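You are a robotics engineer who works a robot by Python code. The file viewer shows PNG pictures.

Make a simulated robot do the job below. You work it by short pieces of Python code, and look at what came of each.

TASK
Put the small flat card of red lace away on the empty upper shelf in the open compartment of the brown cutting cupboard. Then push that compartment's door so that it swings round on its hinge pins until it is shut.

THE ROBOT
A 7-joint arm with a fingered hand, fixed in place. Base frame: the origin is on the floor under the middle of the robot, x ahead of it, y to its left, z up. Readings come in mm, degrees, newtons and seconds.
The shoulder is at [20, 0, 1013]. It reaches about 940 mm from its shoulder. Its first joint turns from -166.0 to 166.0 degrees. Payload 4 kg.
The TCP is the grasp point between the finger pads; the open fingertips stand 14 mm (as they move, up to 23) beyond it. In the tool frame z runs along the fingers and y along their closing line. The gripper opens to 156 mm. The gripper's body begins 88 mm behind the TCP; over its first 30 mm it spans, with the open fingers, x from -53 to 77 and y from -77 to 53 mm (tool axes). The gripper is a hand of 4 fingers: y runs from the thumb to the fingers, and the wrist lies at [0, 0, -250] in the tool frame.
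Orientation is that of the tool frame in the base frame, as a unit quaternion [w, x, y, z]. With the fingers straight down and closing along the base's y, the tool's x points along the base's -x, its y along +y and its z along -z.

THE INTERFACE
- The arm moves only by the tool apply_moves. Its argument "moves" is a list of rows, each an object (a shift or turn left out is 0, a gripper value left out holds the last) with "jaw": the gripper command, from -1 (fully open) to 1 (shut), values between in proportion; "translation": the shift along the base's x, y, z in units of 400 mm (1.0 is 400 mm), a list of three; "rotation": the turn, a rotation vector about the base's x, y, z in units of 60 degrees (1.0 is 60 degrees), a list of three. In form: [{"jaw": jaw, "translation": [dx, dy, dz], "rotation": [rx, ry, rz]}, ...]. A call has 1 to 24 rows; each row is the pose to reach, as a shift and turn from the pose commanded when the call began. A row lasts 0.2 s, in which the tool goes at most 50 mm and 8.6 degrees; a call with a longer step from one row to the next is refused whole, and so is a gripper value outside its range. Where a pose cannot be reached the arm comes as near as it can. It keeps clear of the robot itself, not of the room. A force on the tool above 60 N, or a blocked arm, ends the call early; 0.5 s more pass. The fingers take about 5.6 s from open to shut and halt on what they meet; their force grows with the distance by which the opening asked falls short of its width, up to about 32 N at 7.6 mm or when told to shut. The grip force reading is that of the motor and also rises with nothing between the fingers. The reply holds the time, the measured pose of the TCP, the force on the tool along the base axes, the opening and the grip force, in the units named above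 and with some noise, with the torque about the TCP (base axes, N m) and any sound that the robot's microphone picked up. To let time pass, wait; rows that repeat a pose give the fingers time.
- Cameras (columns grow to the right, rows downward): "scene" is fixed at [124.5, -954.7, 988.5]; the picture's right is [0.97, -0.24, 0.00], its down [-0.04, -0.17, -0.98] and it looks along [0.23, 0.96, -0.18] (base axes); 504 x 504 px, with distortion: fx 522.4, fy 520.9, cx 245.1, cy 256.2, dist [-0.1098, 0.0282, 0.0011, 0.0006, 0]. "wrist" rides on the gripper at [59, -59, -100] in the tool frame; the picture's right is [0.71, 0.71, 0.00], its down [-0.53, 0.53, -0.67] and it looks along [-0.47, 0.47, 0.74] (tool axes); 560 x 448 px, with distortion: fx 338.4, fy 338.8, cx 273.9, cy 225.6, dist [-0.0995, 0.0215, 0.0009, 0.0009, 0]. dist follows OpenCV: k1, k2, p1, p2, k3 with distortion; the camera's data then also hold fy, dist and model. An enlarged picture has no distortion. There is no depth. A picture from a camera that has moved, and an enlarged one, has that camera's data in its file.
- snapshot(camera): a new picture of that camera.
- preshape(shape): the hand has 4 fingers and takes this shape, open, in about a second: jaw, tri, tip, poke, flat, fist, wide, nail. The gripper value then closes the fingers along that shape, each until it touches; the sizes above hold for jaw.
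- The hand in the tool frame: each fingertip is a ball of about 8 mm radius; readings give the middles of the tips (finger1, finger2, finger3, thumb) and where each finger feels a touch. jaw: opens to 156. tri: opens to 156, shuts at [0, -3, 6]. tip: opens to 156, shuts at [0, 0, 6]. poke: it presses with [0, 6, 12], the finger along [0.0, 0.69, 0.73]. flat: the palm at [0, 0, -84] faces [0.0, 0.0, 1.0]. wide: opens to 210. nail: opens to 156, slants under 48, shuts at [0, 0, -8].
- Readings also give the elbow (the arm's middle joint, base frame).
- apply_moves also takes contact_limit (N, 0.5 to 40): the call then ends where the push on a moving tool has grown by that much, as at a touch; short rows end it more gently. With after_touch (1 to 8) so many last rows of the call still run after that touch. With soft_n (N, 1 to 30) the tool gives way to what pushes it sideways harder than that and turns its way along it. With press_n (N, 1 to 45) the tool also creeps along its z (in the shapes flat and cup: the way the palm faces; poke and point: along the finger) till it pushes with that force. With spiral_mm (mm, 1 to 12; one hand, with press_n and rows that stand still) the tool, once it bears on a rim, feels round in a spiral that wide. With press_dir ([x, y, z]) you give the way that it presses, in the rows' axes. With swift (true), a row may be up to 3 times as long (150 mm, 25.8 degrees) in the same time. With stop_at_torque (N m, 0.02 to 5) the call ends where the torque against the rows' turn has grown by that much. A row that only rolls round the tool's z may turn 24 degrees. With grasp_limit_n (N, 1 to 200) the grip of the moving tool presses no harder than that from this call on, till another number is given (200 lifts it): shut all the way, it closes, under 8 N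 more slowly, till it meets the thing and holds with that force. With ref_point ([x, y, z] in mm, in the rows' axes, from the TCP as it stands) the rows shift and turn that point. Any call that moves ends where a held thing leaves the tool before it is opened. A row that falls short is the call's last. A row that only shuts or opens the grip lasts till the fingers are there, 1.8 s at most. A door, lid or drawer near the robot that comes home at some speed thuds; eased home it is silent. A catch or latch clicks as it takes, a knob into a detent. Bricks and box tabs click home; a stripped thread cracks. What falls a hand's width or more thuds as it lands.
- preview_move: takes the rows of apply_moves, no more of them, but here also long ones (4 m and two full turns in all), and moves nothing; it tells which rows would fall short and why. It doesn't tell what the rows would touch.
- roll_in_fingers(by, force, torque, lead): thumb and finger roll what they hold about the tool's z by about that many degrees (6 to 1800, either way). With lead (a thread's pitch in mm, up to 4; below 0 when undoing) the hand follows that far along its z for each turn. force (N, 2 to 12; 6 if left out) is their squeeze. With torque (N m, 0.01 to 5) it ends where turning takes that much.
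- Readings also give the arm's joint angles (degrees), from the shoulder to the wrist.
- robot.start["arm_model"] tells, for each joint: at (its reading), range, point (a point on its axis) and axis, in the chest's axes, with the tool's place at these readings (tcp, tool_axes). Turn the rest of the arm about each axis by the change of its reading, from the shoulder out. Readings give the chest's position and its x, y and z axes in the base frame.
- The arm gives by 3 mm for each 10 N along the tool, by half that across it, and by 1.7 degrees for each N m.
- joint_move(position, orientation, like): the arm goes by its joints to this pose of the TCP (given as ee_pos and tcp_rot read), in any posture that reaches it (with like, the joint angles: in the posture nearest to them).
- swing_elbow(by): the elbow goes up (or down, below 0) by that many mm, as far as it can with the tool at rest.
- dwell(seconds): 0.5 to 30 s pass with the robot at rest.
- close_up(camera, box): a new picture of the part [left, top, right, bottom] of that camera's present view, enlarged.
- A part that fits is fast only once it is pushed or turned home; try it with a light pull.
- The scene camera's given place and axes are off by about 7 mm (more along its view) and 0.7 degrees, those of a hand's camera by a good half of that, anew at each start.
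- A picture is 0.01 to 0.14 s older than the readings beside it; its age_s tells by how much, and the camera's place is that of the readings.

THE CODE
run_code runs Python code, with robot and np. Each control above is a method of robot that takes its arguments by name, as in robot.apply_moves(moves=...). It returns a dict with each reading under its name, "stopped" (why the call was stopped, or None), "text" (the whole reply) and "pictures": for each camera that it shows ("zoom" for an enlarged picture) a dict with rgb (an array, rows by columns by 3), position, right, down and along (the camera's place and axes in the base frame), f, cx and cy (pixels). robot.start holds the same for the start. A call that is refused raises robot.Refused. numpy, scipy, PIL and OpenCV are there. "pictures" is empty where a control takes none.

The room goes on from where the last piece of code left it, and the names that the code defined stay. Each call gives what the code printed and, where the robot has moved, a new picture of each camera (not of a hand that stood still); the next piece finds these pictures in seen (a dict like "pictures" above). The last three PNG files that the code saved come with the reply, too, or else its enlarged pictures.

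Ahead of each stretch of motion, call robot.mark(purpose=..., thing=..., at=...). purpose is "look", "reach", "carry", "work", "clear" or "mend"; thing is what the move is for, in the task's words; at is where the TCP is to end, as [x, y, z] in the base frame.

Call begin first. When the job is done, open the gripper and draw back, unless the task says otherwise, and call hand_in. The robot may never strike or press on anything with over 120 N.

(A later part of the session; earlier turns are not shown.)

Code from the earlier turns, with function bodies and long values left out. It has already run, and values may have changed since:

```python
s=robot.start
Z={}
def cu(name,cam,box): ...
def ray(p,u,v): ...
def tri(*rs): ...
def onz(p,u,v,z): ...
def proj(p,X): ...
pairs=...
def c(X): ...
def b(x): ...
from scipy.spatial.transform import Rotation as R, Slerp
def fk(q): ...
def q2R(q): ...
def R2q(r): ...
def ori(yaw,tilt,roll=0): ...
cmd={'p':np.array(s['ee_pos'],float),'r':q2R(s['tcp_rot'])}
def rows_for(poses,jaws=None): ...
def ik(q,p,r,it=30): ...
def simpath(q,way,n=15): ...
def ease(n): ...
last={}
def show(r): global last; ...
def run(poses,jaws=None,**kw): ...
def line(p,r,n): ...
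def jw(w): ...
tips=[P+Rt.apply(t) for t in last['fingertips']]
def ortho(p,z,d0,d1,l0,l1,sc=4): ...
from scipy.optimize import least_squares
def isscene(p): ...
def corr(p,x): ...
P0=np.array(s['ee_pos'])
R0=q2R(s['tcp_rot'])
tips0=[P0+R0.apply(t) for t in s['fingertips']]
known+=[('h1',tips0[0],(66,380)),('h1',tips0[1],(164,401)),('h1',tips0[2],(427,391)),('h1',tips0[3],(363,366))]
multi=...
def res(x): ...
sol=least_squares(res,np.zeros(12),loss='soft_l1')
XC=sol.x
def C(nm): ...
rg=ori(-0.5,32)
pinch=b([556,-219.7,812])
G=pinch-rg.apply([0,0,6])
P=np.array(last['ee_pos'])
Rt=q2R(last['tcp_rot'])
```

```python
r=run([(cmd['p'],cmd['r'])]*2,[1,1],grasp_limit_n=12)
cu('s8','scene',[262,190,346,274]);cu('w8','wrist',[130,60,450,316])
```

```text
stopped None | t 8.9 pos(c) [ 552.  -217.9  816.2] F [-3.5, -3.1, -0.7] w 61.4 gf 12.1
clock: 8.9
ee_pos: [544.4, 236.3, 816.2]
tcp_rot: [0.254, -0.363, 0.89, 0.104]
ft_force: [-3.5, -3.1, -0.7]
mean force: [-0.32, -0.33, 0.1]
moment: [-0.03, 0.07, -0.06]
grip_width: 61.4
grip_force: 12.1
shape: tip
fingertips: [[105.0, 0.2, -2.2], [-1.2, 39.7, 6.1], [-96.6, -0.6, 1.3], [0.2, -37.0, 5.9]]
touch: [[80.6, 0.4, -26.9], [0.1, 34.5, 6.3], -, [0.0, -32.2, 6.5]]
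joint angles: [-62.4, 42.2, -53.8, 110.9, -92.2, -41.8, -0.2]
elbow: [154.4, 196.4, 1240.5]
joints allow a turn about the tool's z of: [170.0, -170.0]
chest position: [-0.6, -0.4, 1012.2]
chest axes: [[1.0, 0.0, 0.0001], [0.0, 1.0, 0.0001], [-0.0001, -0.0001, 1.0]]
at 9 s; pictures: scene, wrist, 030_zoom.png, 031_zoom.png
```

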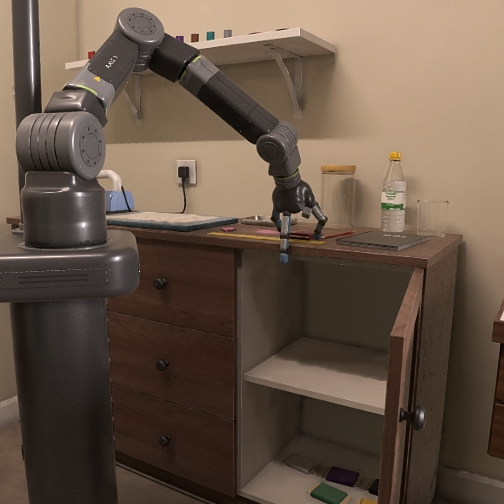

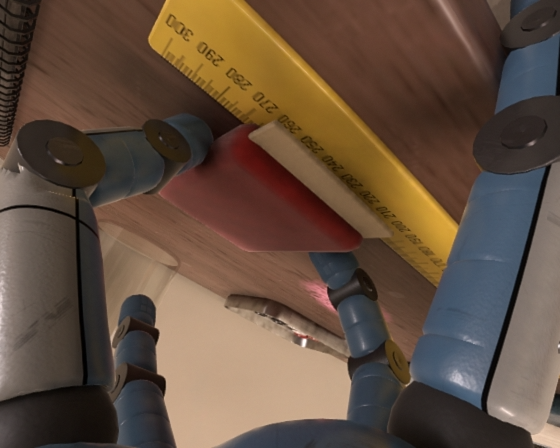

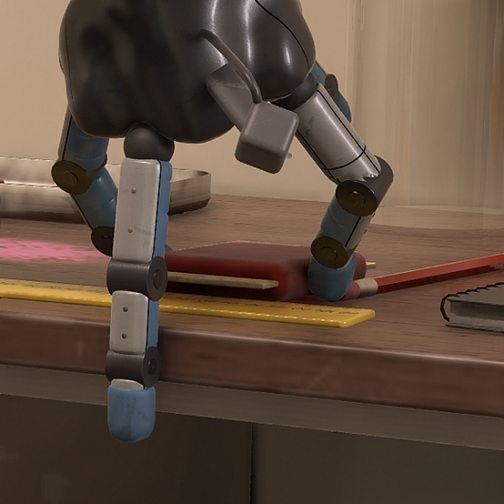

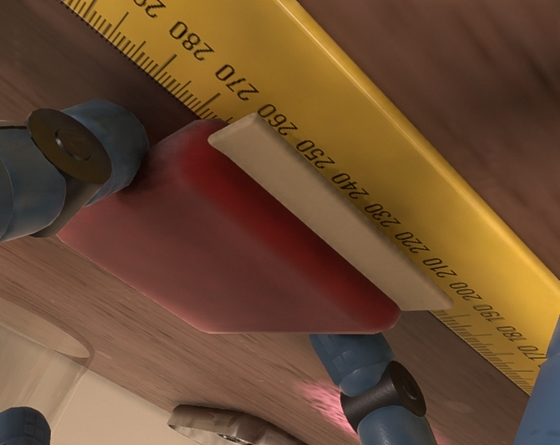

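```python
place=b([568,-285,443])-rg.apply([0,0,6])
robot.mark(purpose='carry',thing='small flat card of red lace',at=[float(v) for v in place])
p0=cmd['p'].copy()
r=run([(p0+b(v),rg) for v in ([-3,0,4],[-11,0,13],[-20,0,24],[-26,0,30])])
cu('s9','scene',[255,180,339,264])
```

```text
stopped None | t 10.2 pos(c) [ 526.9 -218.4  846.4] F [0.2, -0.3, 0.2] w 61.3 gf 11.5
clock: 10.2
ee_pos: [527.0, 218.1, 846.4]
tcp_rot: [0.256, -0.364, 0.889, 0.105]
ft_force: [0.2, -0.3, 0.2]
moment: [0.0, -0.01, -0.02]
grip_width: 61.3
grip_force: 11.5
shape: tip
fingertips: [[89.8, 0.0, 4.0], [-1.2, 39.7, 6.1], [-89.2, 0.1, 5.4], [0.2, -37.0, 5.9]]
touch: [-, [0.2, 34.3, 6.2], -, [0.0, -31.8, 5.8]]
joint angles: [-65.6, 36.0, -57.9, 115.4, -97.1, -41.7, 0.6]
elbow: [136.8, 174.1, 1265.6]
joints allow a turn about the tool's z of: [170.0, -180.0]
chest position: [-0.5, -0.3, 1012.2]
chest axes: [[1.0, 0.0, 0.0], [0.0, 1.0, 0.0], [0.0, 0.0, 1.0]]
at 10 s; pictures: scene, wrist, 034_zoom.png
```

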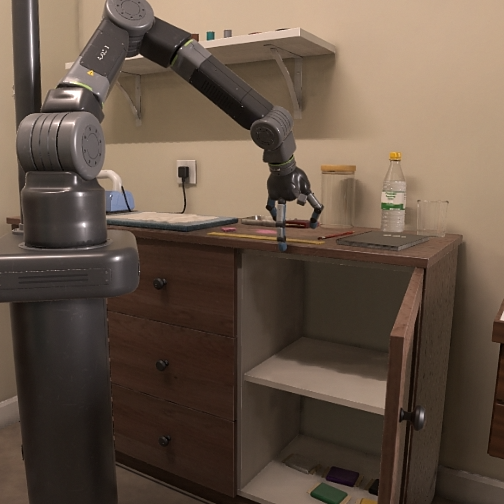

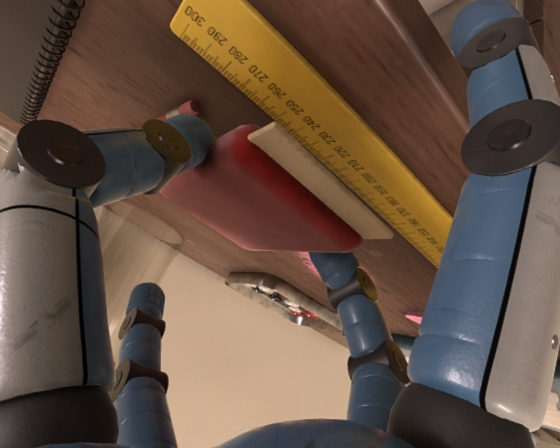

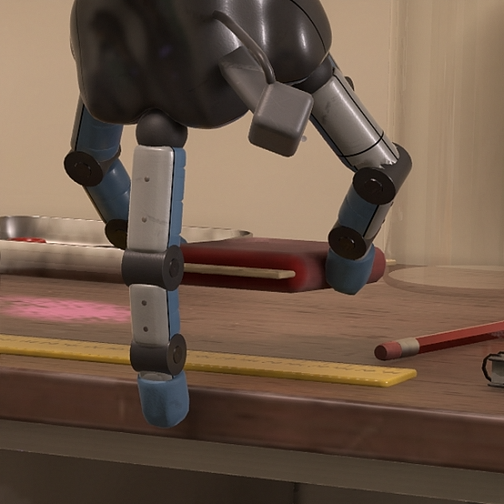

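```python
from scipy.interpolate import CubicSpline
def prof(n,a=0.25):
    t=np.linspace(0,1,2001);v=np.clip(np.minimum(t,1-t)/a,0,1);v=np.sin(v*np.pi/2);sx=np.cumsum(v);sx/=sx[-1]
    return np.interp(np.linspace(0,1,n+1)[1:],t,sx)
def curve(way,n=None,step=40,a=0.25):
    ps=np.array([cmd['p']]+[w[0] for w in way]);rs=R.concatenate([cmd['r']]+[w[1] for w in way])
    seg=np.maximum(np.linalg.norm(np.diff(ps,axis=0),axis=1),[np.degrees((rs[i+1]*rs[i].inv()).magnitude())*50/8.6 for i in range(len(way))])
    u=np.r_[0,np.cumsum(seg)];cs=CubicSpline(u,ps,bc_type='natural');sl=Slerp(u,rs)
    if n is None: n=int(np.ceil(u[-1]/step/(1-2*a*(1-2/np.pi))))
    return [(cs(min(t*u[-1],u[-1])),sl(min(t*u[-1],u[-1]))) for t in prof(n,a)]
off=rg.apply([0,0,6])
poses=curve([(b(v)-off,rg) for v in ([420,-235,840],[355,-250,785],[352,-265,690],[400,-278,570],[475,-285,505])])
print(len(poses));print(np.array([c(p+off) for p,_ in poses]))
pv=robot.preview_move(moves=rows_for(poses));print(pv['text'])
if 'every row is in reach' in pv['text']:
    r=run(poses)
```

```text
16
[[ 522.1 -220.7  843.1]
 [ 499.8 -223.5  845.8]
 [ 466.7 -227.9  847.6]
 [ 428.7 -233.6  842.7]
 [ 392.  -240.2  825.9]
 [ 362.8 -247.2  798.2]
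 [ 348.  -254.1  762.8]
 [ 347.  -260.5  723. ]
 [ 353.6 -266.   681.9]
 [ 363.9 -270.6  642. ]
 [ 378.4 -274.5  604.8]
 [ 398.7 -277.8  571.6]
 [ 424.9 -280.7  543.8]
 [ 450.6 -283.   522.9]
 [ 468.6 -284.5  509.6]
 [ 475.  -285.   505. ]]
every row is in reach
fingertips at the last pose, as now bent (base frame): [[482.0, 81.0, 458.0], [510.0, 162.0, 504.0], [590.0, 187.0, 552.0], [563.0, 108.0, 504.0]]
stopped None | t 14.0 pos(c) [ 471.9 -283.4  508. ] F [0.2, -1.2, 0.3] w 61.3 gf 11.7
clock: 14.0
ee_pos: [534.1, 133.3, 508.0]
tcp_rot: [0.256, -0.364, 0.89, 0.104]
ft_force: [0.2, -1.2, 0.3]
moment: [0.02, -0.02, -0.01]
grip_width: 61.3
grip_force: 11.7
shape: tip
fingertips: [[89.8, 0.0, 4.0], [-1.2, 39.7, 6.1], [-89.2, 0.1, 5.4], [0.2, -37.0, 5.9]]
touch: [-, [-0.4, 33.3, 5.7], -, [0.0, -32.3, 6.0]]
joint angles: [-33.6, 80.3, -29.7, 97.3, -49.6, -45.7, -47.1]
elbow: [301.6, 164.9, 1036.1]
joints allow a turn about the tool's z of: [360.0, -150.0]
chest position: [-0.5, -0.3, 1012.2]
chest axes: [[1.0, 0.0, 0.0], [0.0, 1.0, 0.0], [0.0, 0.0, 1.0]]
at 14 s; pictures: scene, wrist
```

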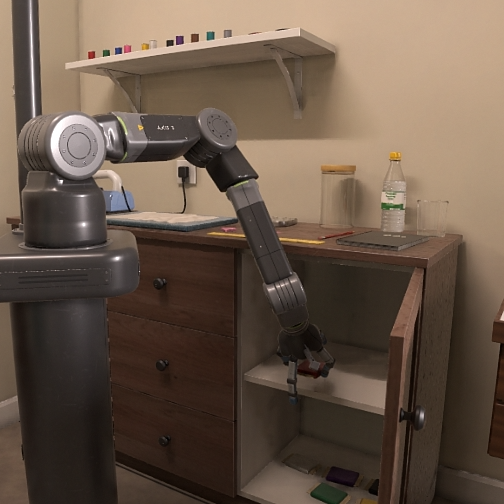

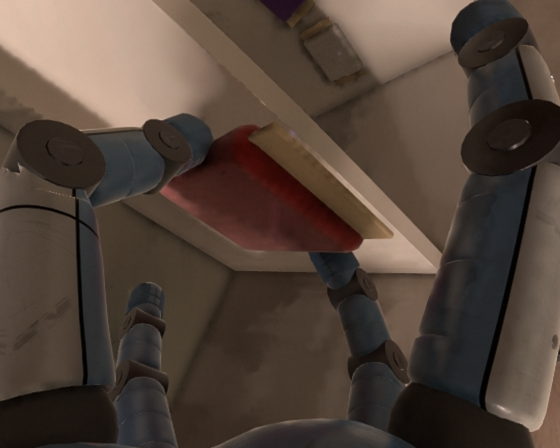

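```python
Z['W2']=seen['wrist'];Z['S2']=seen['scene']
def plane(p,a,bb):
    o,d1=ray(p,*a);_,d2=ray(p,*bb);n=np.cross(d1,d2);return o,n/np.linalg.norm(n)
def hit(pl,r_):
    o,d=r_;return o+d*((pl[0]-o)@pl[1])/(d@pl[1])
pl=plane(C('W2'),(152,0),(436,272))
print('scene',[c(hit(pl,ray(C('s3'),*uv))) for uv in [(43,264),(283,327)]])
print('wrist0',[c(hit(pl,ray(C('w2'),*uv))) for uv in [(467,224),(110,225)]])
for z in (428,434,440): print(z,c(onz(C('W2'),152,0,z)),c(onz(C('W2'),436,272,z)),c(onz(C('W2'),235,270,z)))
X,e=tri(ray(C('W2'),235,270),ray(C('s3'),141,201));print(c(X),e)
X,e=tri(ray(C('W2'),438,274),ray(C('s3'),43,264),ray(C('w2'),467,224));print(c(X),e)
q=simpath(last['joint angles'],[(b([562,-285,443])-off,rg)])
_,_,pts,_=fk(q)
e_=c(pts[4]);w_=c(pts[5]);dv=(e_-w_)[[0,2]];dv/=np.linalg.norm(dv)
for pt in [(468,779),(490,760)]:
    v=np.array(pt)-w_[[0,2]];print(pt,abs(v[0]*dv[1]-v[1]*dv[0]))
cu('s10','scene',[220,240,400,420]);cu('s11','scene',[265,330,349,414])
```

```text
scene [array([513.6, -79.9, 433.6]), array([ 508.7, -457.9,  434.5])]
wrist0 [array([512.2, -81.8, 434.8]), array([ 519.8, -504.3,  424.4])]
428 [ 517.1 -364.4  428. ] [520.2 -71.5 428. ] [879.8 -70.4 428. ]
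434 [ 510.2 -363.2  434. ] [513.2 -83.5 434. ] [856.5 -82.5 434. ]
440 [ 503.4 -361.9  440. ] [506.2 -95.6 440. ] [833.2 -94.6 440. ]
[868.8 -76.6 431. ] [0.4, 0.4]
[512.4 -81.1 434.4] [0.2, 0.4, 0.4]
[ 558.8 -285.   448.1] q [-31.1  92.5 -26.1  70.9 -57.8 -34.  -32.5] err 0.0000 elbow [ 324.5 -108.   965.2] wrist [ 426.1 -283.8  660.4]
(468, 779) 65.24457764094745
(490, 760) 82.89458306866054
at 14 s; pictures: 039_zoom.png, 040_zoom.png
```

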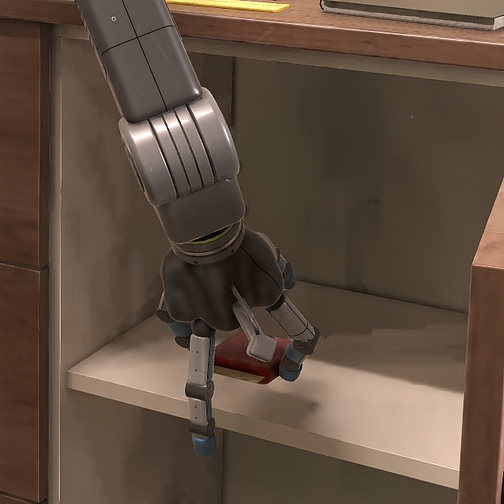

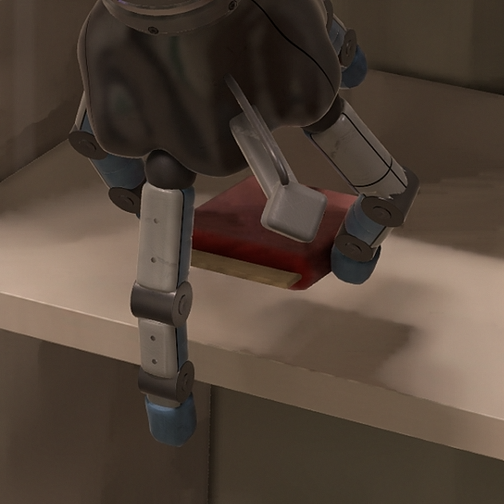

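```python
r=run(curve([(b([530,-285,474])-off,rg),(b([566,-285,451])-off,rg)],n=6,a=0.4))
if not r['stopped']:
    r=run([(b([566,-285,z])-off,rg) for z in (448,446,444.5,443,442,441,440)],contact_limit=2.0)
cu('s12','scene',[285,335,369,419])
```

```text
stopped None | t 15.6 pos(c) [ 562.5 -283.2  456. ] F [0.3, 0.0, -0.1] w 61.3 gf 12.1
clock: 15.6
ee_pos: [598.0, 197.5, 456.0]
tcp_rot: [0.255, -0.364, 0.89, 0.105]
ft_force: [0.3, 0.0, -0.1]
moment: [0.01, 0.0, -0.02]
grip_width: 61.3
grip_force: 12.1
shape: tip
fingertips: [[89.8, 0.0, 4.0], [-1.2, 39.7, 6.1], [-89.2, 0.1, 5.4], [0.2, -37.0, 5.9]]
touch: [-, [0.9, 34.4, 5.8], -, [0.5, -32.3, 5.9]]
joint angles: [-31.7, 91.8, -26.6, 71.4, -58.4, -34.2, -31.3]
elbow: [304.1, 156.0, 971.8]
joints allow a turn about the tool's z of: [360.0, -160.0]
chest position: [-0.5, -0.3, 1012.2]
chest axes: [[1.0, 0.0, 0.0], [0.0, 1.0, 0.0], [0.0, 0.0, 1.0]]
stopped stopped in row 5: the force on the tool changed by as much as was asked; the commanded pose now lies on the row's line, as far along as the tool got | t 17.2 pos(c) [ 563.4 -283.7  449.1] F [-0.4, -0.9, 1.1] w 61.2 gf 12.3
clock: 17.2
ee_pos: [599.0, 197.8, 449.1]
tcp_rot: [0.256, -0.364, 0.89, 0.105]
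ft_force: [-0.4, -0.9, 1.1]
moment: [-0.02, 0.01, 0.0]
grip_width: 61.2
grip_force: 12.3
shape: tip
fingertips: [[89.8, 0.0, 4.0], [-1.2, 39.7, 6.1], [-89.2, 0.1, 5.4], [0.2, -37.0, 5.9]]
touch: [-, [0.1, 34.3, 5.8], -, [-0.2, -32.3, 6.7]]
joint angles: [-31.4, 92.7, -26.4, 70.2, -58.3, -33.9, -31.4]
elbow: [302.8, 154.5, 964.8]
joints allow a turn about the tool's z of: [360.0, -150.0]
chest position: [-0.5, -0.3, 1012.2]
chest axes: [[1.0, 0.0, 0.0], [0.0, 1.0, 0.0], [0.0, 0.0, 1.0]]
stopped in row 5: the force on the tool changed by as much as was asked; the commanded pose now lies on the row's line, as far along as the tool got
at 17 s; pictures: scene, wrist, 043_zoom.png
```

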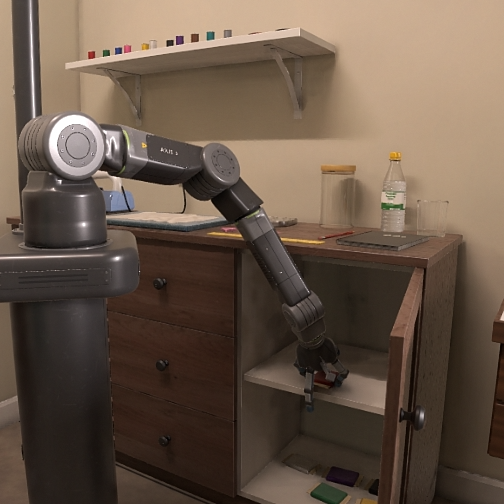

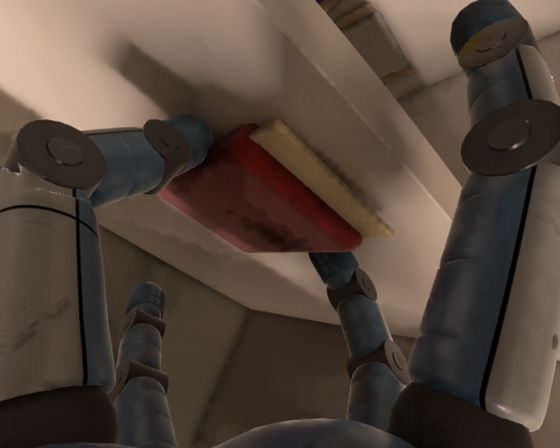

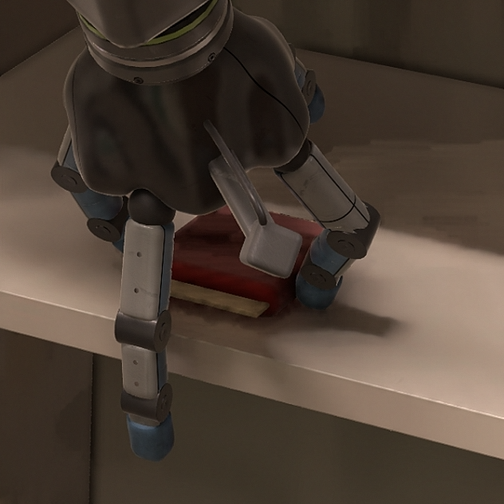

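```python
print('door top')
for z in (772,776):
    print(z)
    for nm,u,v in [('s4',141,481),('s4',192,486),('k1',72,59),('k1',123,64),('s4',232,243),('s4',260,246),('w4',157,0),('w4',204,0),('w4',265,444),('w4',297,444),('w2',94,415),('w2',117,415)]:
        print(' ',nm,c(onz(C(nm),u,v,z)))
pl=plane(C('w4'),(157,0),(265,444))
print(c(hit(pl,ray(C('s4'),192,486))),c(hit(pl,ray(C('s4'),260,246))))
Z['W0']=s['pictures']['wrist'];Z['S0']=s['pictures']['scene']
X,e=tri(ray(C('k1'),453,10),ray(C('w4'),62,194));print('neighbour',c(X),e)
X,e=tri(ray(C('k1'),453,10),ray(C('W0'),152,113));print('neighbour',c(X),e)
for uv in [(152,113),(212,352),(66,115),(78,90)]: print(c(onz(C('W0'),*uv,X[2])))
cu('d1','scene',[370,250,454,334]);cu('d2','scene',[370,380,454,464]);cu('d3','scene',[200,230,300,330])
```

```text
door top
772
  s4 [  43.4 -586.8  772. ]
  s4 [  48.  -603.9  772. ]
  k1 [  43.7 -586.9  772. ]
  k1 [  48.3 -603.7  772. ]
  s4 [ 502.  -506.2  772. ]
  s4 [ 502.2 -522.4  772. ]
  w4 [ 101.  -594.5  772. ]
  w4 [ 101.  -577.2  772. ]
  w4 [ 287.7 -562.3  772. ]
  w4 [ 287.8 -545.9  772. ]
  w2 [ 477.3 -528.1  772. ]
  w2 [ 477.4 -509.7  772. ]
776
  s4 [  31.7 -590.   776. ]
  s4 [  36.3 -606.8  776. ]
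  k1 [  32.1 -590.1  776. ]
  k1 [  36.5 -606.6  776. ]
  s4 [ 481.9 -510.9  776. ]
  s4 [ 482.1 -526.8  776. ]
  w4 [ 100.6 -593.9  776. ]
  w4 [ 100.5 -576.8  776. ]
  w4 [ 285.3 -562.   776. ]
  w4 [ 285.4 -545.8  776. ]
  w2 [ 473.  -528.2  776. ]
  w2 [ 473. -510.  776.]
[  50.1 -603.4  771.3] [ 466.1 -530.3  779.2]
neighbour [ 176.7 -671.   764.6] [26.0, 26.0]
neighbour [ 227.8 -689.8  758.4] [1.9, 1.9]
[ 227.1 -687.9  758.4]
[ 838.1 -687.1  758.4]
[ 225.9 -801.7  758.4]
[ 194.4 -773.9  758.4]
at 17 s; pictures: 045_zoom.png, 046_zoom.png, 047_zoom.png
```

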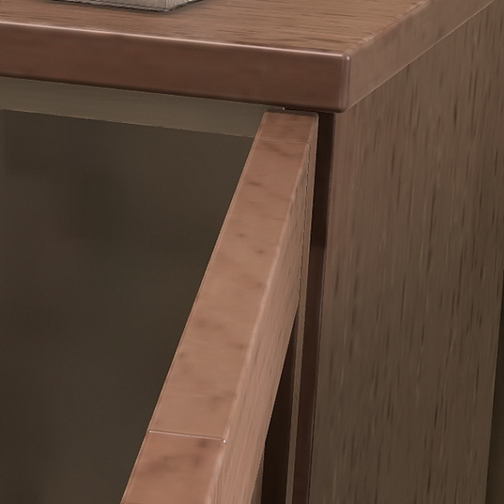

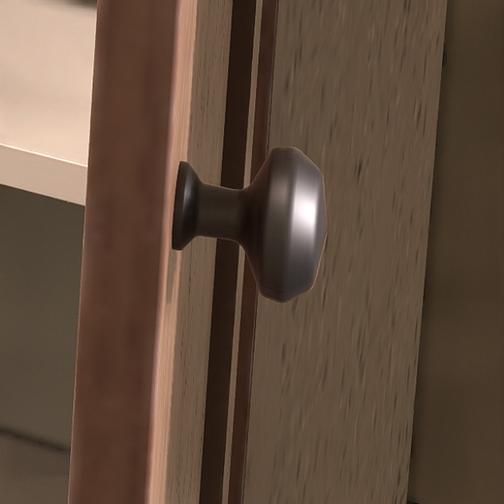

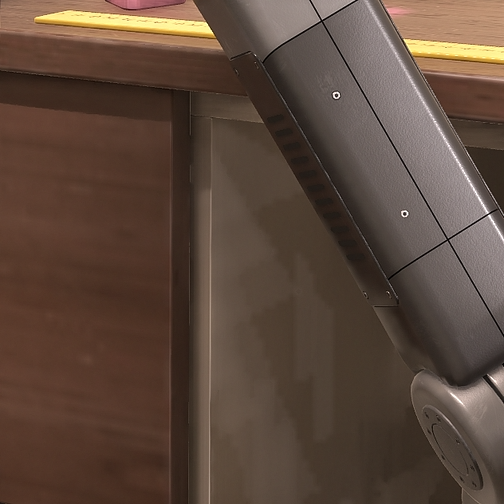

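```python
out=b([415,-290,575])-off
robot.mark(purpose='clear',thing='small flat card of red lace',at=[float(v) for v in out])
r=run([(cmd['p'],cmd['r'])],[jw(86)])
if r['grip_width']>78:
    r=run(curve([(b([540,-284,477])-off,rg),(out,rg)],n=8,a=0.35))
cu('s13','scene',[285,335,369,419])
```

```text
stopped None | t 19.4 pos(c) [ 563.4 -283.6  449. ] F [0.7, -0.3, -0.3] w 85.4 gf 0.1
clock: 19.4
ee_pos: [598.9, 197.8, 449.0]
tcp_rot: [0.256, -0.364, 0.89, 0.105]
ft_force: [0.7, -0.3, -0.3]
mean force: [-0.21, 0.0, 0.58]
moment: [0.01, 0.0, -0.05]
grip_width: 85.4
grip_force: 0.1
shape: tip
fingertips: [[113.7, 0.3, -8.5], [0.2, 49.8, 6.2], [-113.2, -0.7, -9.7], [0.4, -50.2, 5.9]]
touch: [-, [4.9, 51.3, 15.6], -, -]
joint angles: [-31.4, 92.7, -26.4, 70.2, -58.3, -33.9, -31.3]
elbow: [302.8, 154.5, 964.8]
joints allow a turn about the tool's z of: [360.0, -150.0]
chest position: [-0.5, -0.3, 1012.2]
chest axes: [[1.0, 0.0, 0.0], [0.0, 1.0, 0.0], [0.0, 0.0, 1.0]]
stopped None | t 21.5 pos(c) [ 409.3 -290.6  580. ] F [-0.2, 0.3, -0.1] w 86.1 gf 0.0
clock: 21.5
ee_pos: [494.9, 83.9, 580.0]
tcp_rot: [0.256, -0.364, 0.889, 0.106]
ft_force: [-0.2, 0.3, -0.1]
moment: [-0.02, -0.01, 0.02]
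grip_width: 86.1
grip_force: 0.0
shape: tip
fingertips: [[113.7, 0.3, -8.5], [0.4, 51.1, 6.8], [-113.2, -0.7, -9.7], [0.4, -50.2, 5.9]]
joint angles: [-34.0, 69.2, -34.8, 113.9, -53.3, -52.7, -51.7]
elbow: [292.2, 160.1, 1101.9]
joints allow a turn about the tool's z of: [360.0, -160.0]
chest position: [-0.5, -0.3, 1012.2]
chest axes: [[1.0, 0.0, 0.0], [0.0, 1.0, 0.0], [0.0, 0.0, 1.0]]
at 21 s; pictures: scene, wrist, 050_zoom.png
```

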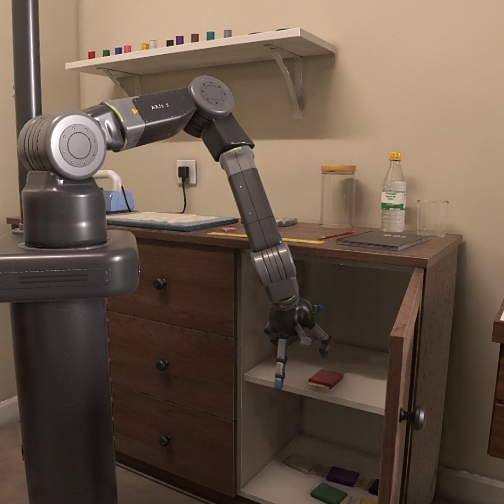

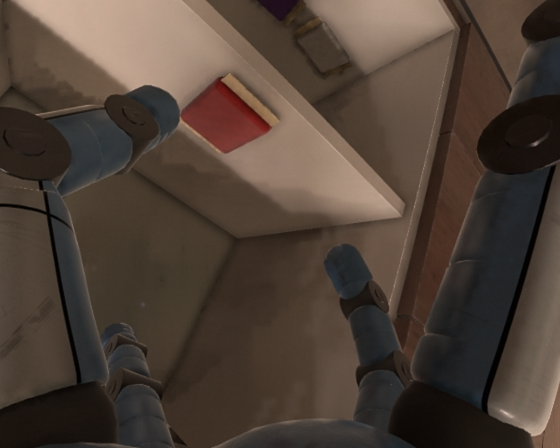

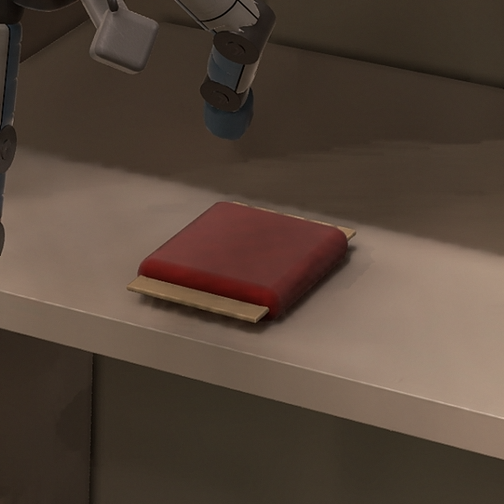

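```python
Z['W3']=seen['wrist']
for a,bb in [((127,289),(279,121)),((256,319),(229,73))]:
    X,e=tri(ray(C('s13'),*a),ray(C('W3'),*bb));print('card',c(X),e)
X,e=tri(ray(C('s3'),33,470),ray(C('W3'),457,28),ray(C('w2'),385,97));print('carcass',c(X),e)
# knob height
plo=(b([482,-527,776]),b([np.cos(np.radians(100)),np.sin(np.radians(100)),0]))
print('knob',c(hit(plo,ray(C('d2'),178,206))))
H=np.array([480,-523.])
def doorpose(a,tilt,gap=0,rho=385,z=738,tipv=np.array([-22,22,15.])):
    ar=np.radians(a);u=np.array([-np.sin(ar),np.cos(ar)]);n=np.array([np.cos(ar),np.sin(ar)])
    pt=H+rho*u-(4+8.5+gap)*n
    r_=ori(a,tilt,45)
    return b([pt[0],pt[1],z])-r_.apply(tipv),r_
def tl(a): return np.interp(a,[0,100],[30,3])
ps,rs_=doorpose(100,3,gap=18)
sl=Slerp([0,1],R.concatenate([rg,rs_]))
way=[(b([325,-335,700]),sl(0.28)),(b([225,-455,822]),sl(0.62)),(b([135,-590,838]),sl(0.9)),(ps+b([3,6,55]),rs_),(ps,rs_)]
q=simpath(last['joint angles'],way)
q=simpath(q,[doorpose(a,tl(a)) for a in range(100,-1,-10)],n=5)
print(robot.preview_move(moves=rows_for(way+[doorpose(a,tl(a)) for a in range(100,-1,-10)]))['text'])
```

```text
card [ 535.7 -248.5  438.1] [0.1, 0.1]
card [ 530.6 -309.3  441.4] [0.3, 0.3]
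carcass [505.1 -69.3  79.3] [0.4, 1.7, 1.8]
knob [  95.8 -595.1  640.7]
[ 325. -335.  700.] q [-35.1  55.3 -53.3 120.8 -85.9 -59.2 -51.1] err 0.0000 elbow [ 285.1  -91.8 1180.2] wrist [ 225.5 -351.8  929.2]
[ 225. -455.  822.] q [ -23.4   53.7  -68.6  101.7 -114.8  -75.4  -56.3] err 0.0000 elbow [ 252.8 -146.  1194.8] wrist [ 172.9 -479.2 1065.7]
[ 135. -590.  838.] q [   0.8   64.5  -66.1   70.  -121.3  -83.3  -66.9] err 0.0000 elbow [ 199.2 -253.3 1139.4] wrist [ 123.3 -607.8 1087.5]
[ 114.7 -645.3  806.4] q [  11.5   73.   -63.8   51.7 -120.9  -84.2  -66.8] err 0.0000 elbow [ 160.6 -296.4 1092.6] wrist [ 116.9 -658.2 1056.4]
[ 111.7 -651.3  751.4] q [  13.3   78.   -61.8   49.6 -119.1  -80.2  -66.6] err 0.0000 elbow [ 155.3 -305.6 1063.5] wrist [ 113.9 -664.2 1001.4]
[ 108.6 -633.5  751.4] q [   9.5   75.6  -62.1   58.1 -119.1  -78.   -70. ] err 0.0000 elbow [ 173.1 -293.6 1077. ] wrist [ 110.8 -646.5 1001.4]
[  95.  -567.9  749.8] q [   0.8   70.4  -63.6   77.7 -118.7  -75.5  -68.6] err 0.0000 elbow [ 207.8 -261.4 1106.6] wrist [  95.  -592.8  999. ]
[  93.  -500.9  748.3] q [  -6.8   66.2  -65.2   93.4 -117.7  -73.8  -65. ] err 0.0000 elbow [ 232.3 -228.9 1130.1] wrist [  86.6 -537.   996. ]
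[ 102.5 -434.5  746.7] q [ -14.4   62.4  -66.7  107.  -115.9  -72.7  -59.7] err 0.0000 elbow [ 251.1 -193.8 1150.9] wrist [  86.  -479.8  992.4]
[ 123.4 -370.6  745.1] q [ -22.6   58.7  -68.   118.8 -113.1  -71.6  -53. ] err 0.0000 elbow [ 264.9 -154.7 1170.4] wrist [  93.6 -422.3  988.3]
[ 155.1 -311.2  743.5] q [ -31.8   54.9  -68.9  129.1 -108.7  -70.2  -44.4] err 0.0000 elbow [ 272.9 -110.7 1189.5] wrist [ 109.4 -365.7  983.6]
[ 196.7 -258.2  741.9] q [ -42.    50.9  -68.9  137.4 -102.3  -68.   -34. ] err 0.0000 elbow [ 273.   -62.3 1208.2] wrist [ 133.6 -311.1  978.4]
[ 246.8 -213.1  740.3] q [-53.1  46.8 -67.7 143.1 -93.5 -64.1 -21.7] err 0.0000 elbow [ 263.7  -13.5 1225.5] wrist [ 165.9 -259.7  972.6]
[ 304.1 -177.3  738.7] q [-63.5  43.4 -64.6 145.1 -82.9 -58.1  -8.4] err 0.0000 elbow [ 248.2   28.5 1238.5] wrist [ 206.2 -212.9  966.4]
[ 366.8 -152.   737.1] q [-71.3  41.9 -59.9 143.  -72.  -50.4   4.6] err 0.0000 elbow [ 236.    59.6 1242.8] wrist [ 253.7 -171.9  959.6]
[ 433.1 -138.   735.4] q [-75.7  43.  -54.9 137.  -63.2 -41.8  17.1] err 0.0000 elbow [ 234.2   80.9 1236.5] wrist [ 307.8 -138.   952.3]
every row is in reach
fingertips at the last pose, as now bent (base frame): [[295.0, 212.0, 703.0], [402.0, 257.0, 748.0], [506.0, 196.0, 784.0], [409.0, 162.0, 712.0]]
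at 21 s; pictures: scene, wrist
```

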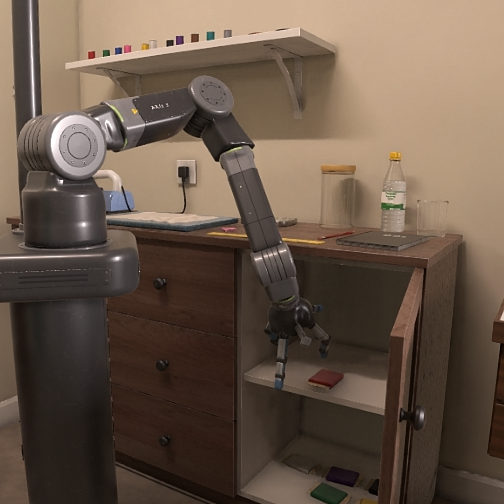

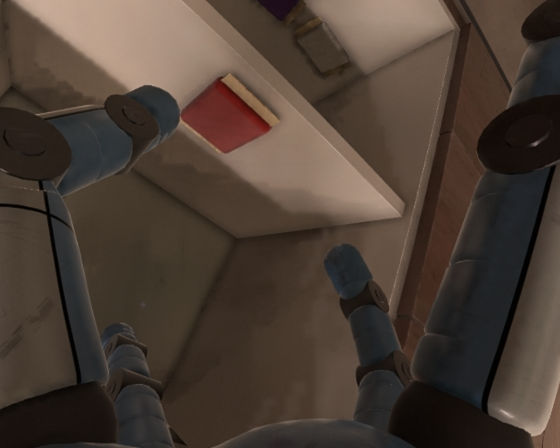

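```python
ps,rs_=doorpose(100,3,gap=18,rho=360)
robot.mark(purpose='reach',thing="compartment's door",at=[float(v) for v in ps])
r=robot.preshape(shape='flat');show(r)
cu('s14','scene',[255,290,345,380])
```

```text
stopped None | t 22.4 pos(c) [ 409.4 -290.6  579.6] F [-0.3, 0.1, -0.2] w 0.1 gf 0.0
clock: 22.4
ee_pos: [495.0, 84.0, 579.6]
tcp_rot: [0.256, -0.364, 0.889, 0.106]
ft_force: [-0.3, 0.1, -0.2]
moment: [0.03, -0.03, -0.01]
grip_width: 0.1
grip_force: 0.0
shape: flat
fingertips: [[21.0, 4.0, 15.1], [-0.9, 29.3, 15.4], [-26.1, 3.4, 15.4], [-0.3, 22.0, -4.4]]
joint angles: [-34.0, 69.3, -34.8, 113.8, -53.4, -52.6, -51.6]
elbow: [295.3, 157.1, 1101.3]
chest position: [-0.5, -0.3, 1012.2]
chest axes: [[1.0, 0.0, 0.0], [0.0, 1.0, 0.0], [0.0, 0.0, 1.0]]
at 22 s; pictures: scene, wrist, 055_zoom.png
```

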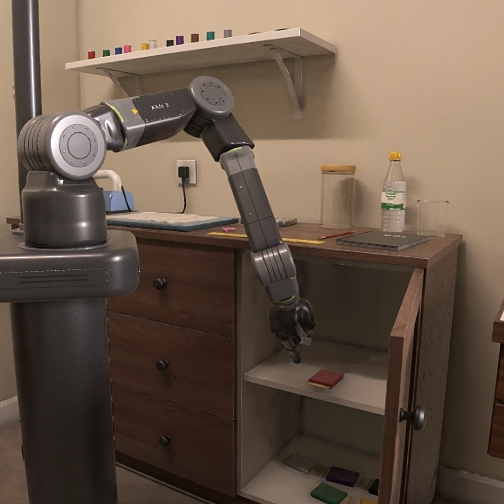

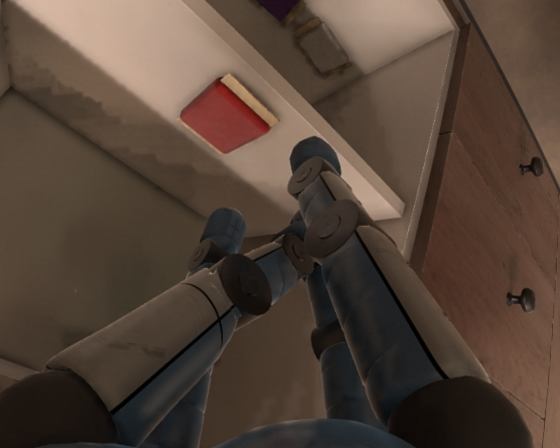

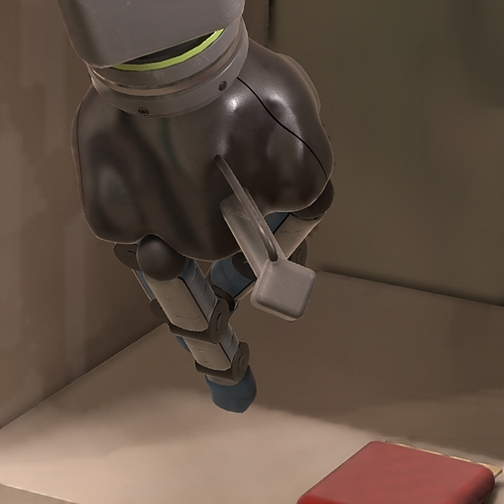

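```python
Z['W4']=seen['wrist']
for a,bb in [(('s3',25,346),('W4',453,131)),(('S0',159,365),('W4',531,299)),(('S0',163,441),('W4',540,166))]:
    X,e=tri(ray(C(a[0]),*a[1:]),ray(C(bb[0]),*bb[1:]));print(c(X),e)
H=np.array([483,-527.5])
tipv=np.array([-13.5,16.4,15.4])
def doorpose(a,gap=0,rho=360,z=730):
    ar=np.radians(a);u=np.array([-np.sin(ar),np.cos(ar)]);n=np.array([np.cos(ar),np.sin(ar)])
    pt=H+rho*u-(8.5+gap)*n
    x=np.clip(1-a/100,0,1.05)
    r_=ori(a,8+10*x+19*x**3,45)
    return b([pt[0],pt[1],z])-r_.apply(tipv),r_
ps,rs_=doorpose(100,gap=16)
sl=Slerp([0,1],R.concatenate([rg,rs_]))
way=[(b([330,-335,700]),sl(0.28)),(b([240,-450,815]),sl(0.62)),(b([160,-570,835]),sl(0.9)),(ps+b([2,4,55]),rs_),(ps,rs_)]
poses=curve(way,step=42)
print(len(poses));print(np.array([c(p+r_.apply(tipv)) for p,r_ in poses]))
q=simpath(last['joint angles'],way)
q=simpath(q,[doorpose(a) for a in range(100,-1,-10)],n=5)
print(robot.preview_move(moves=rows_for(poses))['text'])
```

```text
[480.8 -67.4 308.1] [1.0, 1.0]
[455.9 165.9 422.2] [1.4, 1.4]
[453.6 159.2 190.3] [0.4, 0.4]
18
[[ 427.2 -275.1  579.9]
 [ 414.8 -279.2  596.2]
 [ 395.9 -286.   621.2]
 [ 373.2 -296.   651.3]
 [ 349.9 -309.9  682.7]
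 [ 327.9 -328.1  713. ]
 [ 306.7 -350.7  741.5]
 [ 285.3 -376.6  767.4]
 [ 262.7 -404.9  789.9]
 [ 237.8 -434.9  808.1]
 [ 210.8 -466.2  821. ]
 [ 184.3 -500.1  827.1]
 [ 161.2 -537.8  824.7]
 [ 144.7 -578.8  812.1]
 [ 135.4 -608.1  788.5]
 [ 133.  -615.6  759.6]
 [ 132.7 -614.8  737.7]
 [ 132.7 -614.1  730. ]]
[ 330. -335.  700.] q [-34.2  55.7 -52.8 119.3 -87.1 -60.4 -49.6] err 0.0000 elbow [ 285.3  -95.9 1178. ] wrist [ 229.6 -357.9  928.2]
[ 240. -450.  815.] q [ -22.2   55.1  -66.5   98.8 -115.3  -77.8  -53.7] err 0.0000 elbow [ 254.9 -152.3 1187.3] wrist [ 187.9 -488.  1057. ]
[ 160. -570.  835.] q [  -0.6   65.1  -65.    68.5 -123.   -87.2  -63.4] err 0.0000 elbow [ 206.3 -249.4 1136. ] wrist [ 150.8 -607.4 1082.4]
[ 140.8 -632.5  797.3] q [  12.8   75.6  -62.2   44.6 -122.4  -89.7  -61.5] err 0.0000 elbow [ 156.7 -302.2 1077.4] wrist [ 146.8 -666.8 1045.3]
[ 138.8 -636.5  742.3] q [  14.2   80.5  -60.6   42.7 -120.8  -85.7  -61. ] err 0.0000 elbow [ 152.1 -309.3 1048.5] wrist [ 144.8 -670.8  990.3]
[ 136.  -620.8  742.3] q [  10.1   78.1  -60.8   51.5 -121.   -83.3  -64.5] err 0.0000 elbow [ 171.7 -297.3 1062.5] wrist [ 142.  -655.1  990.3]
[ 125.1 -559.3  741.9] q [   0.1   71.8  -62.2   74.3 -119.7  -78.5  -64.2] err 0.0000 elbow [ 213.1 -260.2 1098.3] wrist [ 125.  -598.6  989.2]
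[ 124.9 -496.9  741.4] q [  -8.4   67.   -63.7   91.2 -117.9  -75.2  -60.9] err 0.0000 elbow [ 239.9 -223.7 1125. ] wrist [ 117.2 -540.4  987.9]
[ 135.6 -435.4  740.9] q [ -16.6   62.9  -65.2  104.9 -115.4  -72.8  -55.4] err 0.0000 elbow [ 259.3 -185.2 1147.4] wrist [ 118.5 -482.4  986.2]
[ 156.7 -376.8  740.2] q [ -25.1   59.2  -66.5  116.3 -112.1  -70.9  -48. ] err 0.0000 elbow [ 272.6 -144.1 1167.1] wrist [ 128.1 -426.3  983.9]
[ 187.6 -322.7  739.2] q [ -33.9   55.6  -67.1  125.5 -107.8  -69.2  -38.8] err 0.0000 elbow [ 279.3 -100.9 1185. ] wrist [ 144.9 -373.5  980.7]
[ 227.3 -274.8  738.1] q [ -42.9   52.1  -66.8  132.4 -101.9  -67.1  -28.2] err 0.0000 elbow [ 278.6  -58.3 1201.5] wrist [ 167.7 -324.8  976.1]
[ 274.7 -234.4  736.6] q [-51.1  48.7 -65.  136.9 -93.9 -64.  -17. ] err 0.0000 elbow [ 271.3  -20.4 1216.1] wrist [ 195.2 -280.3  969.5]
[ 328.4 -202.8  734.7] q [-57.9  46.  -61.3 138.9 -83.4 -59.5  -6.8] err 0.0000 elbow [ 261.7    8.9 1226.5] wrist [ 226.2 -240.   960.3]
[ 386.8 -181.   732.4] q [-62.6  44.8 -55.9 138.3 -69.9 -54.2   0.7] err 0.0000 elbow [ 256.3   30.3 1229.3] wrist [ 260.3 -203.3  947.3]
[ 448.3 -169.6  729.6] q [-66.   46.3 -50.3 135.2 -53.2 -49.1   5. ] err 0.0000 elbow [ 259.7   49.4 1220.6] wrist [ 297.6 -169.5  929.5]
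every row is in reach
fingertips at the last pose, as now bent (base frame): [[546.0, -373.0, 726.0], [518.0, -356.0, 730.0], [539.0, -327.0, 729.0], [527.0, -357.0, 749.0]]
at 22 s; pictures: scene, wrist
```

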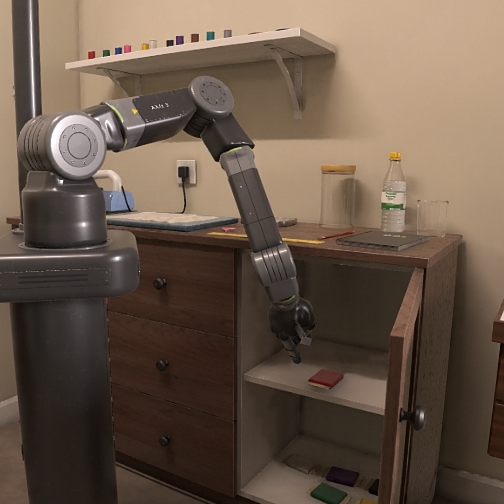

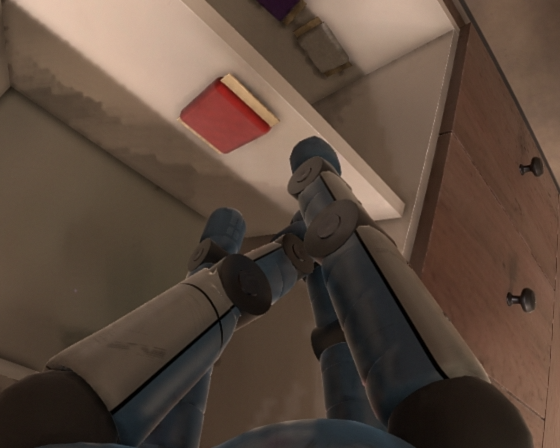

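```python
way=[(b([330,-335,705]),sl(0.28)),(b([240,-450,822]),sl(0.62)),(b([163,-570,847]),sl(0.9)),(ps+b([2,4,65]),rs_),(ps,rs_)]
poses=curve(way,step=42,a=0.3)
r=run(poses)
cu('s15','scene',[370,240,490,360])
```

```text
stopped None | t 26.9 pos(c) [ 137.  -637.2  741.5] F [0.8, 0.5, 0.2] w 0.1 gf 0.1
clock: 26.9
ee_pos: [547.5, -353.7, 741.5]
tcp_rot: [0.007, 0.764, -0.642, -0.071]
ft_force: [0.8, 0.5, 0.2]
moment: [-0.01, -0.01, -0.01]
grip_width: 0.1
grip_force: 0.1
shape: flat
fingertips: [[16.2, 4.1, 15.1], [-0.9, 27.9, 15.0], [-20.8, 3.6, 15.1], [-0.4, 23.0, -6.0]]
joint angles: [15.0, 80.2, -58.9, 42.1, -122.4, -85.4, -60.5]
elbow: [323.0, -116.1, 1051.2]
joints allow a turn about the tool's z of: [230.0, -110.0]
chest position: [-0.5, -0.3, 1012.2]
chest axes: [[1.0, 0.0, 0.0], [0.0, 1.0, 0.0], [0.0, 0.0, 1.0]]
at 27 s; pictures: scene, wrist, 060_zoom.png
```

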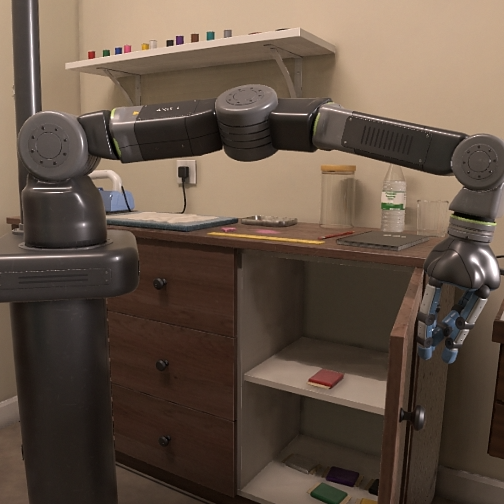

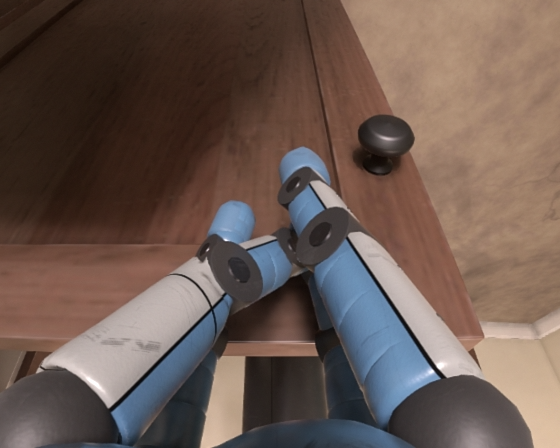

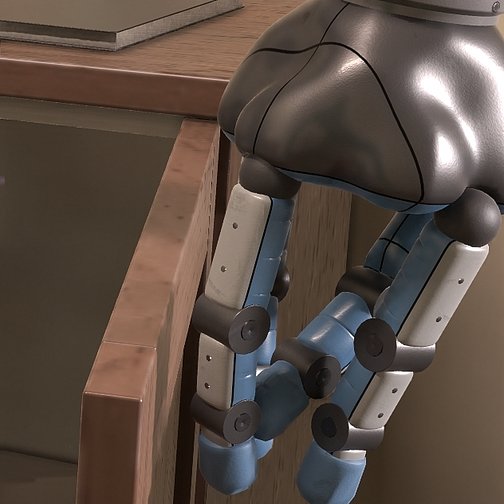

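```python
tipv=np.array([-11.5,15.8,15.1])
robot.mark(purpose='work',thing="compartment's door",at=[float(v) for v in doorpose(0)[0]])
r=run([doorpose(100,gap=8),doorpose(100),doorpose(98.5),doorpose(97)],contact_limit=15)
if not r['stopped'] and np.linalg.norm(r['ft_force'])<10:
    aa=97+(14-97)*prof(22,0.3)
    r=run([doorpose(a) for a in aa])
```

```text
stopped None | t 28.8 pos(c) [ 131.4 -601.   741.7] F [-1.0, -0.3, -0.6] w 0.1 gf 0.0
clock: 28.8
ee_pos: [517.9, -332.1, 741.7]
tcp_rot: [0.004, 0.747, -0.66, -0.073]
ft_force: [-1.0, -0.3, -0.6]
moment: [-0.01, -0.03, -0.01]
grip_width: 0.1
grip_force: 0.0
shape: flat
fingertips: [[16.2, 4.1, 15.1], [-0.9, 27.9, 15.0], [-20.8, 3.6, 15.1], [-0.4, 23.0, -6.0]]
joint angles: [6.9, 75.0, -59.6, 60.1, -122.3, -80.7, -64.8]
elbow: [332.7, -71.8, 1081.0]
joints allow a turn about the tool's z of: [240.0, -110.0]
chest position: [-0.5, -0.3, 1012.2]
chest axes: [[1.0, 0.0, 0.0], [0.0, 1.0, 0.0], [0.0, 0.0, 1.0]]
stopped None | t 33.7 pos(c) [ 363.9 -188.5  734.8] F [-1.2, -0.2, 0.0] w 0.1 gf 0.1
clock: 33.7
ee_pos: [390.6, 124.0, 734.8]
tcp_rot: [0.152, -0.118, 0.962, 0.195]
ft_force: [-1.2, -0.2, 0.0]
moment: [-0.01, 0.0, 0.0]
grip_width: 0.1
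grip_force: 0.1
shape: flat
fingertips: [[16.2, 4.1, 15.1], [-1.7, 28.5, 14.5], [-20.8, 3.6, 15.1], [-0.4, 23.0, -6.0]]
joint angles: [-60.2, 44.2, -57.6, 138.5, -76.3, -55.6, -1.7]
elbow: [165.6, 195.7, 1234.6]
joints allow a turn about the tool's z of: [170.0, -180.0]
chest position: [-0.5, -0.3, 1012.2]
chest axes: [[1.0, 0.0, 0.0], [0.0, 1.0, 0.0], [0.0, 0.0, 1.0]]
at 34 s; pictures: scene, wrist
```

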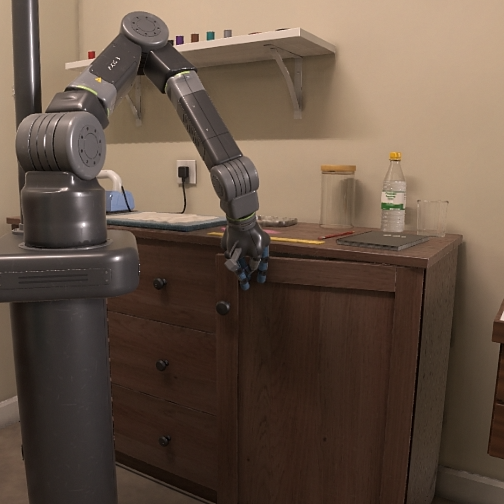

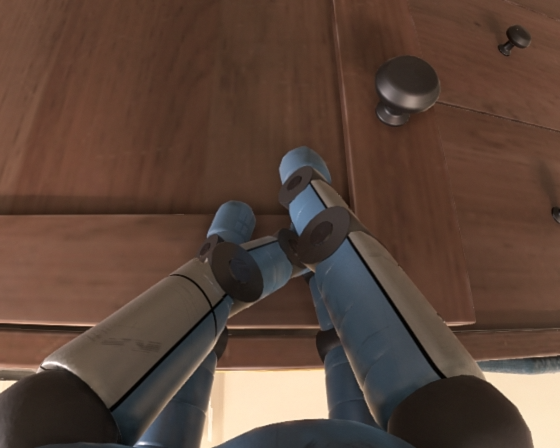

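```python
r=run([doorpose(a) for a in (12,10,8,6,4.5,3,2,1.2,0.6,0.2,-0.2,-0.5,-0.8,-1.1,-1.4)],contact_limit=6)
cu('s16','scene',[215,205,335,325]);cu('s17','scene',[380,240,464,324])
```

```text
stopped stopped in row 13: the force on the tool changed by as much as was asked; the commanded pose now lies on the row's line, as far along as the tool got | t 38.3 pos(c) [ 447.  -171.8  730.2] F [-2.9, -2.2, 0.4] w 0.1 gf 0.1
clock: 38.3
ee_pos: [437.6, 194.6, 730.2]
tcp_rot: [0.223, 0.0, 0.948, 0.227]
ft_force: [-2.9, -2.2, 0.4]
moment: [-0.02, 0.01, 0.07]
grip_width: 0.1
grip_force: 0.1
shape: flat
fingertips: [[16.6, 4.8, 13.9], [1.6, 27.4, 15.9], [-20.8, 3.6, 15.1], [0.1, 20.2, -5.1]]
touch: [-, [-1.4, 29.3, 15.0], -, -]
joint angles: [-65.0, 45.9, -50.0, 135.3, -53.6, -49.4, 4.4]
elbow: [150.7, 214.4, 1221.5]
joints allow a turn about the tool's z of: [360.0, -230.0]
chest position: [-0.6, -0.3, 1012.2]
chest axes: [[1.0, 0.0, 0.0001], [0.0, 1.0, 0.0], [-0.0001, 0.0, 1.0]]
heard: click
stopped in row 13: the force on the tool changed by as much as was asked; the commanded pose now lies on the row's line, as far along as the tool got
at 38 s; pictures: scene, wrist, 066_zoom.png, 067_zoom.png
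```

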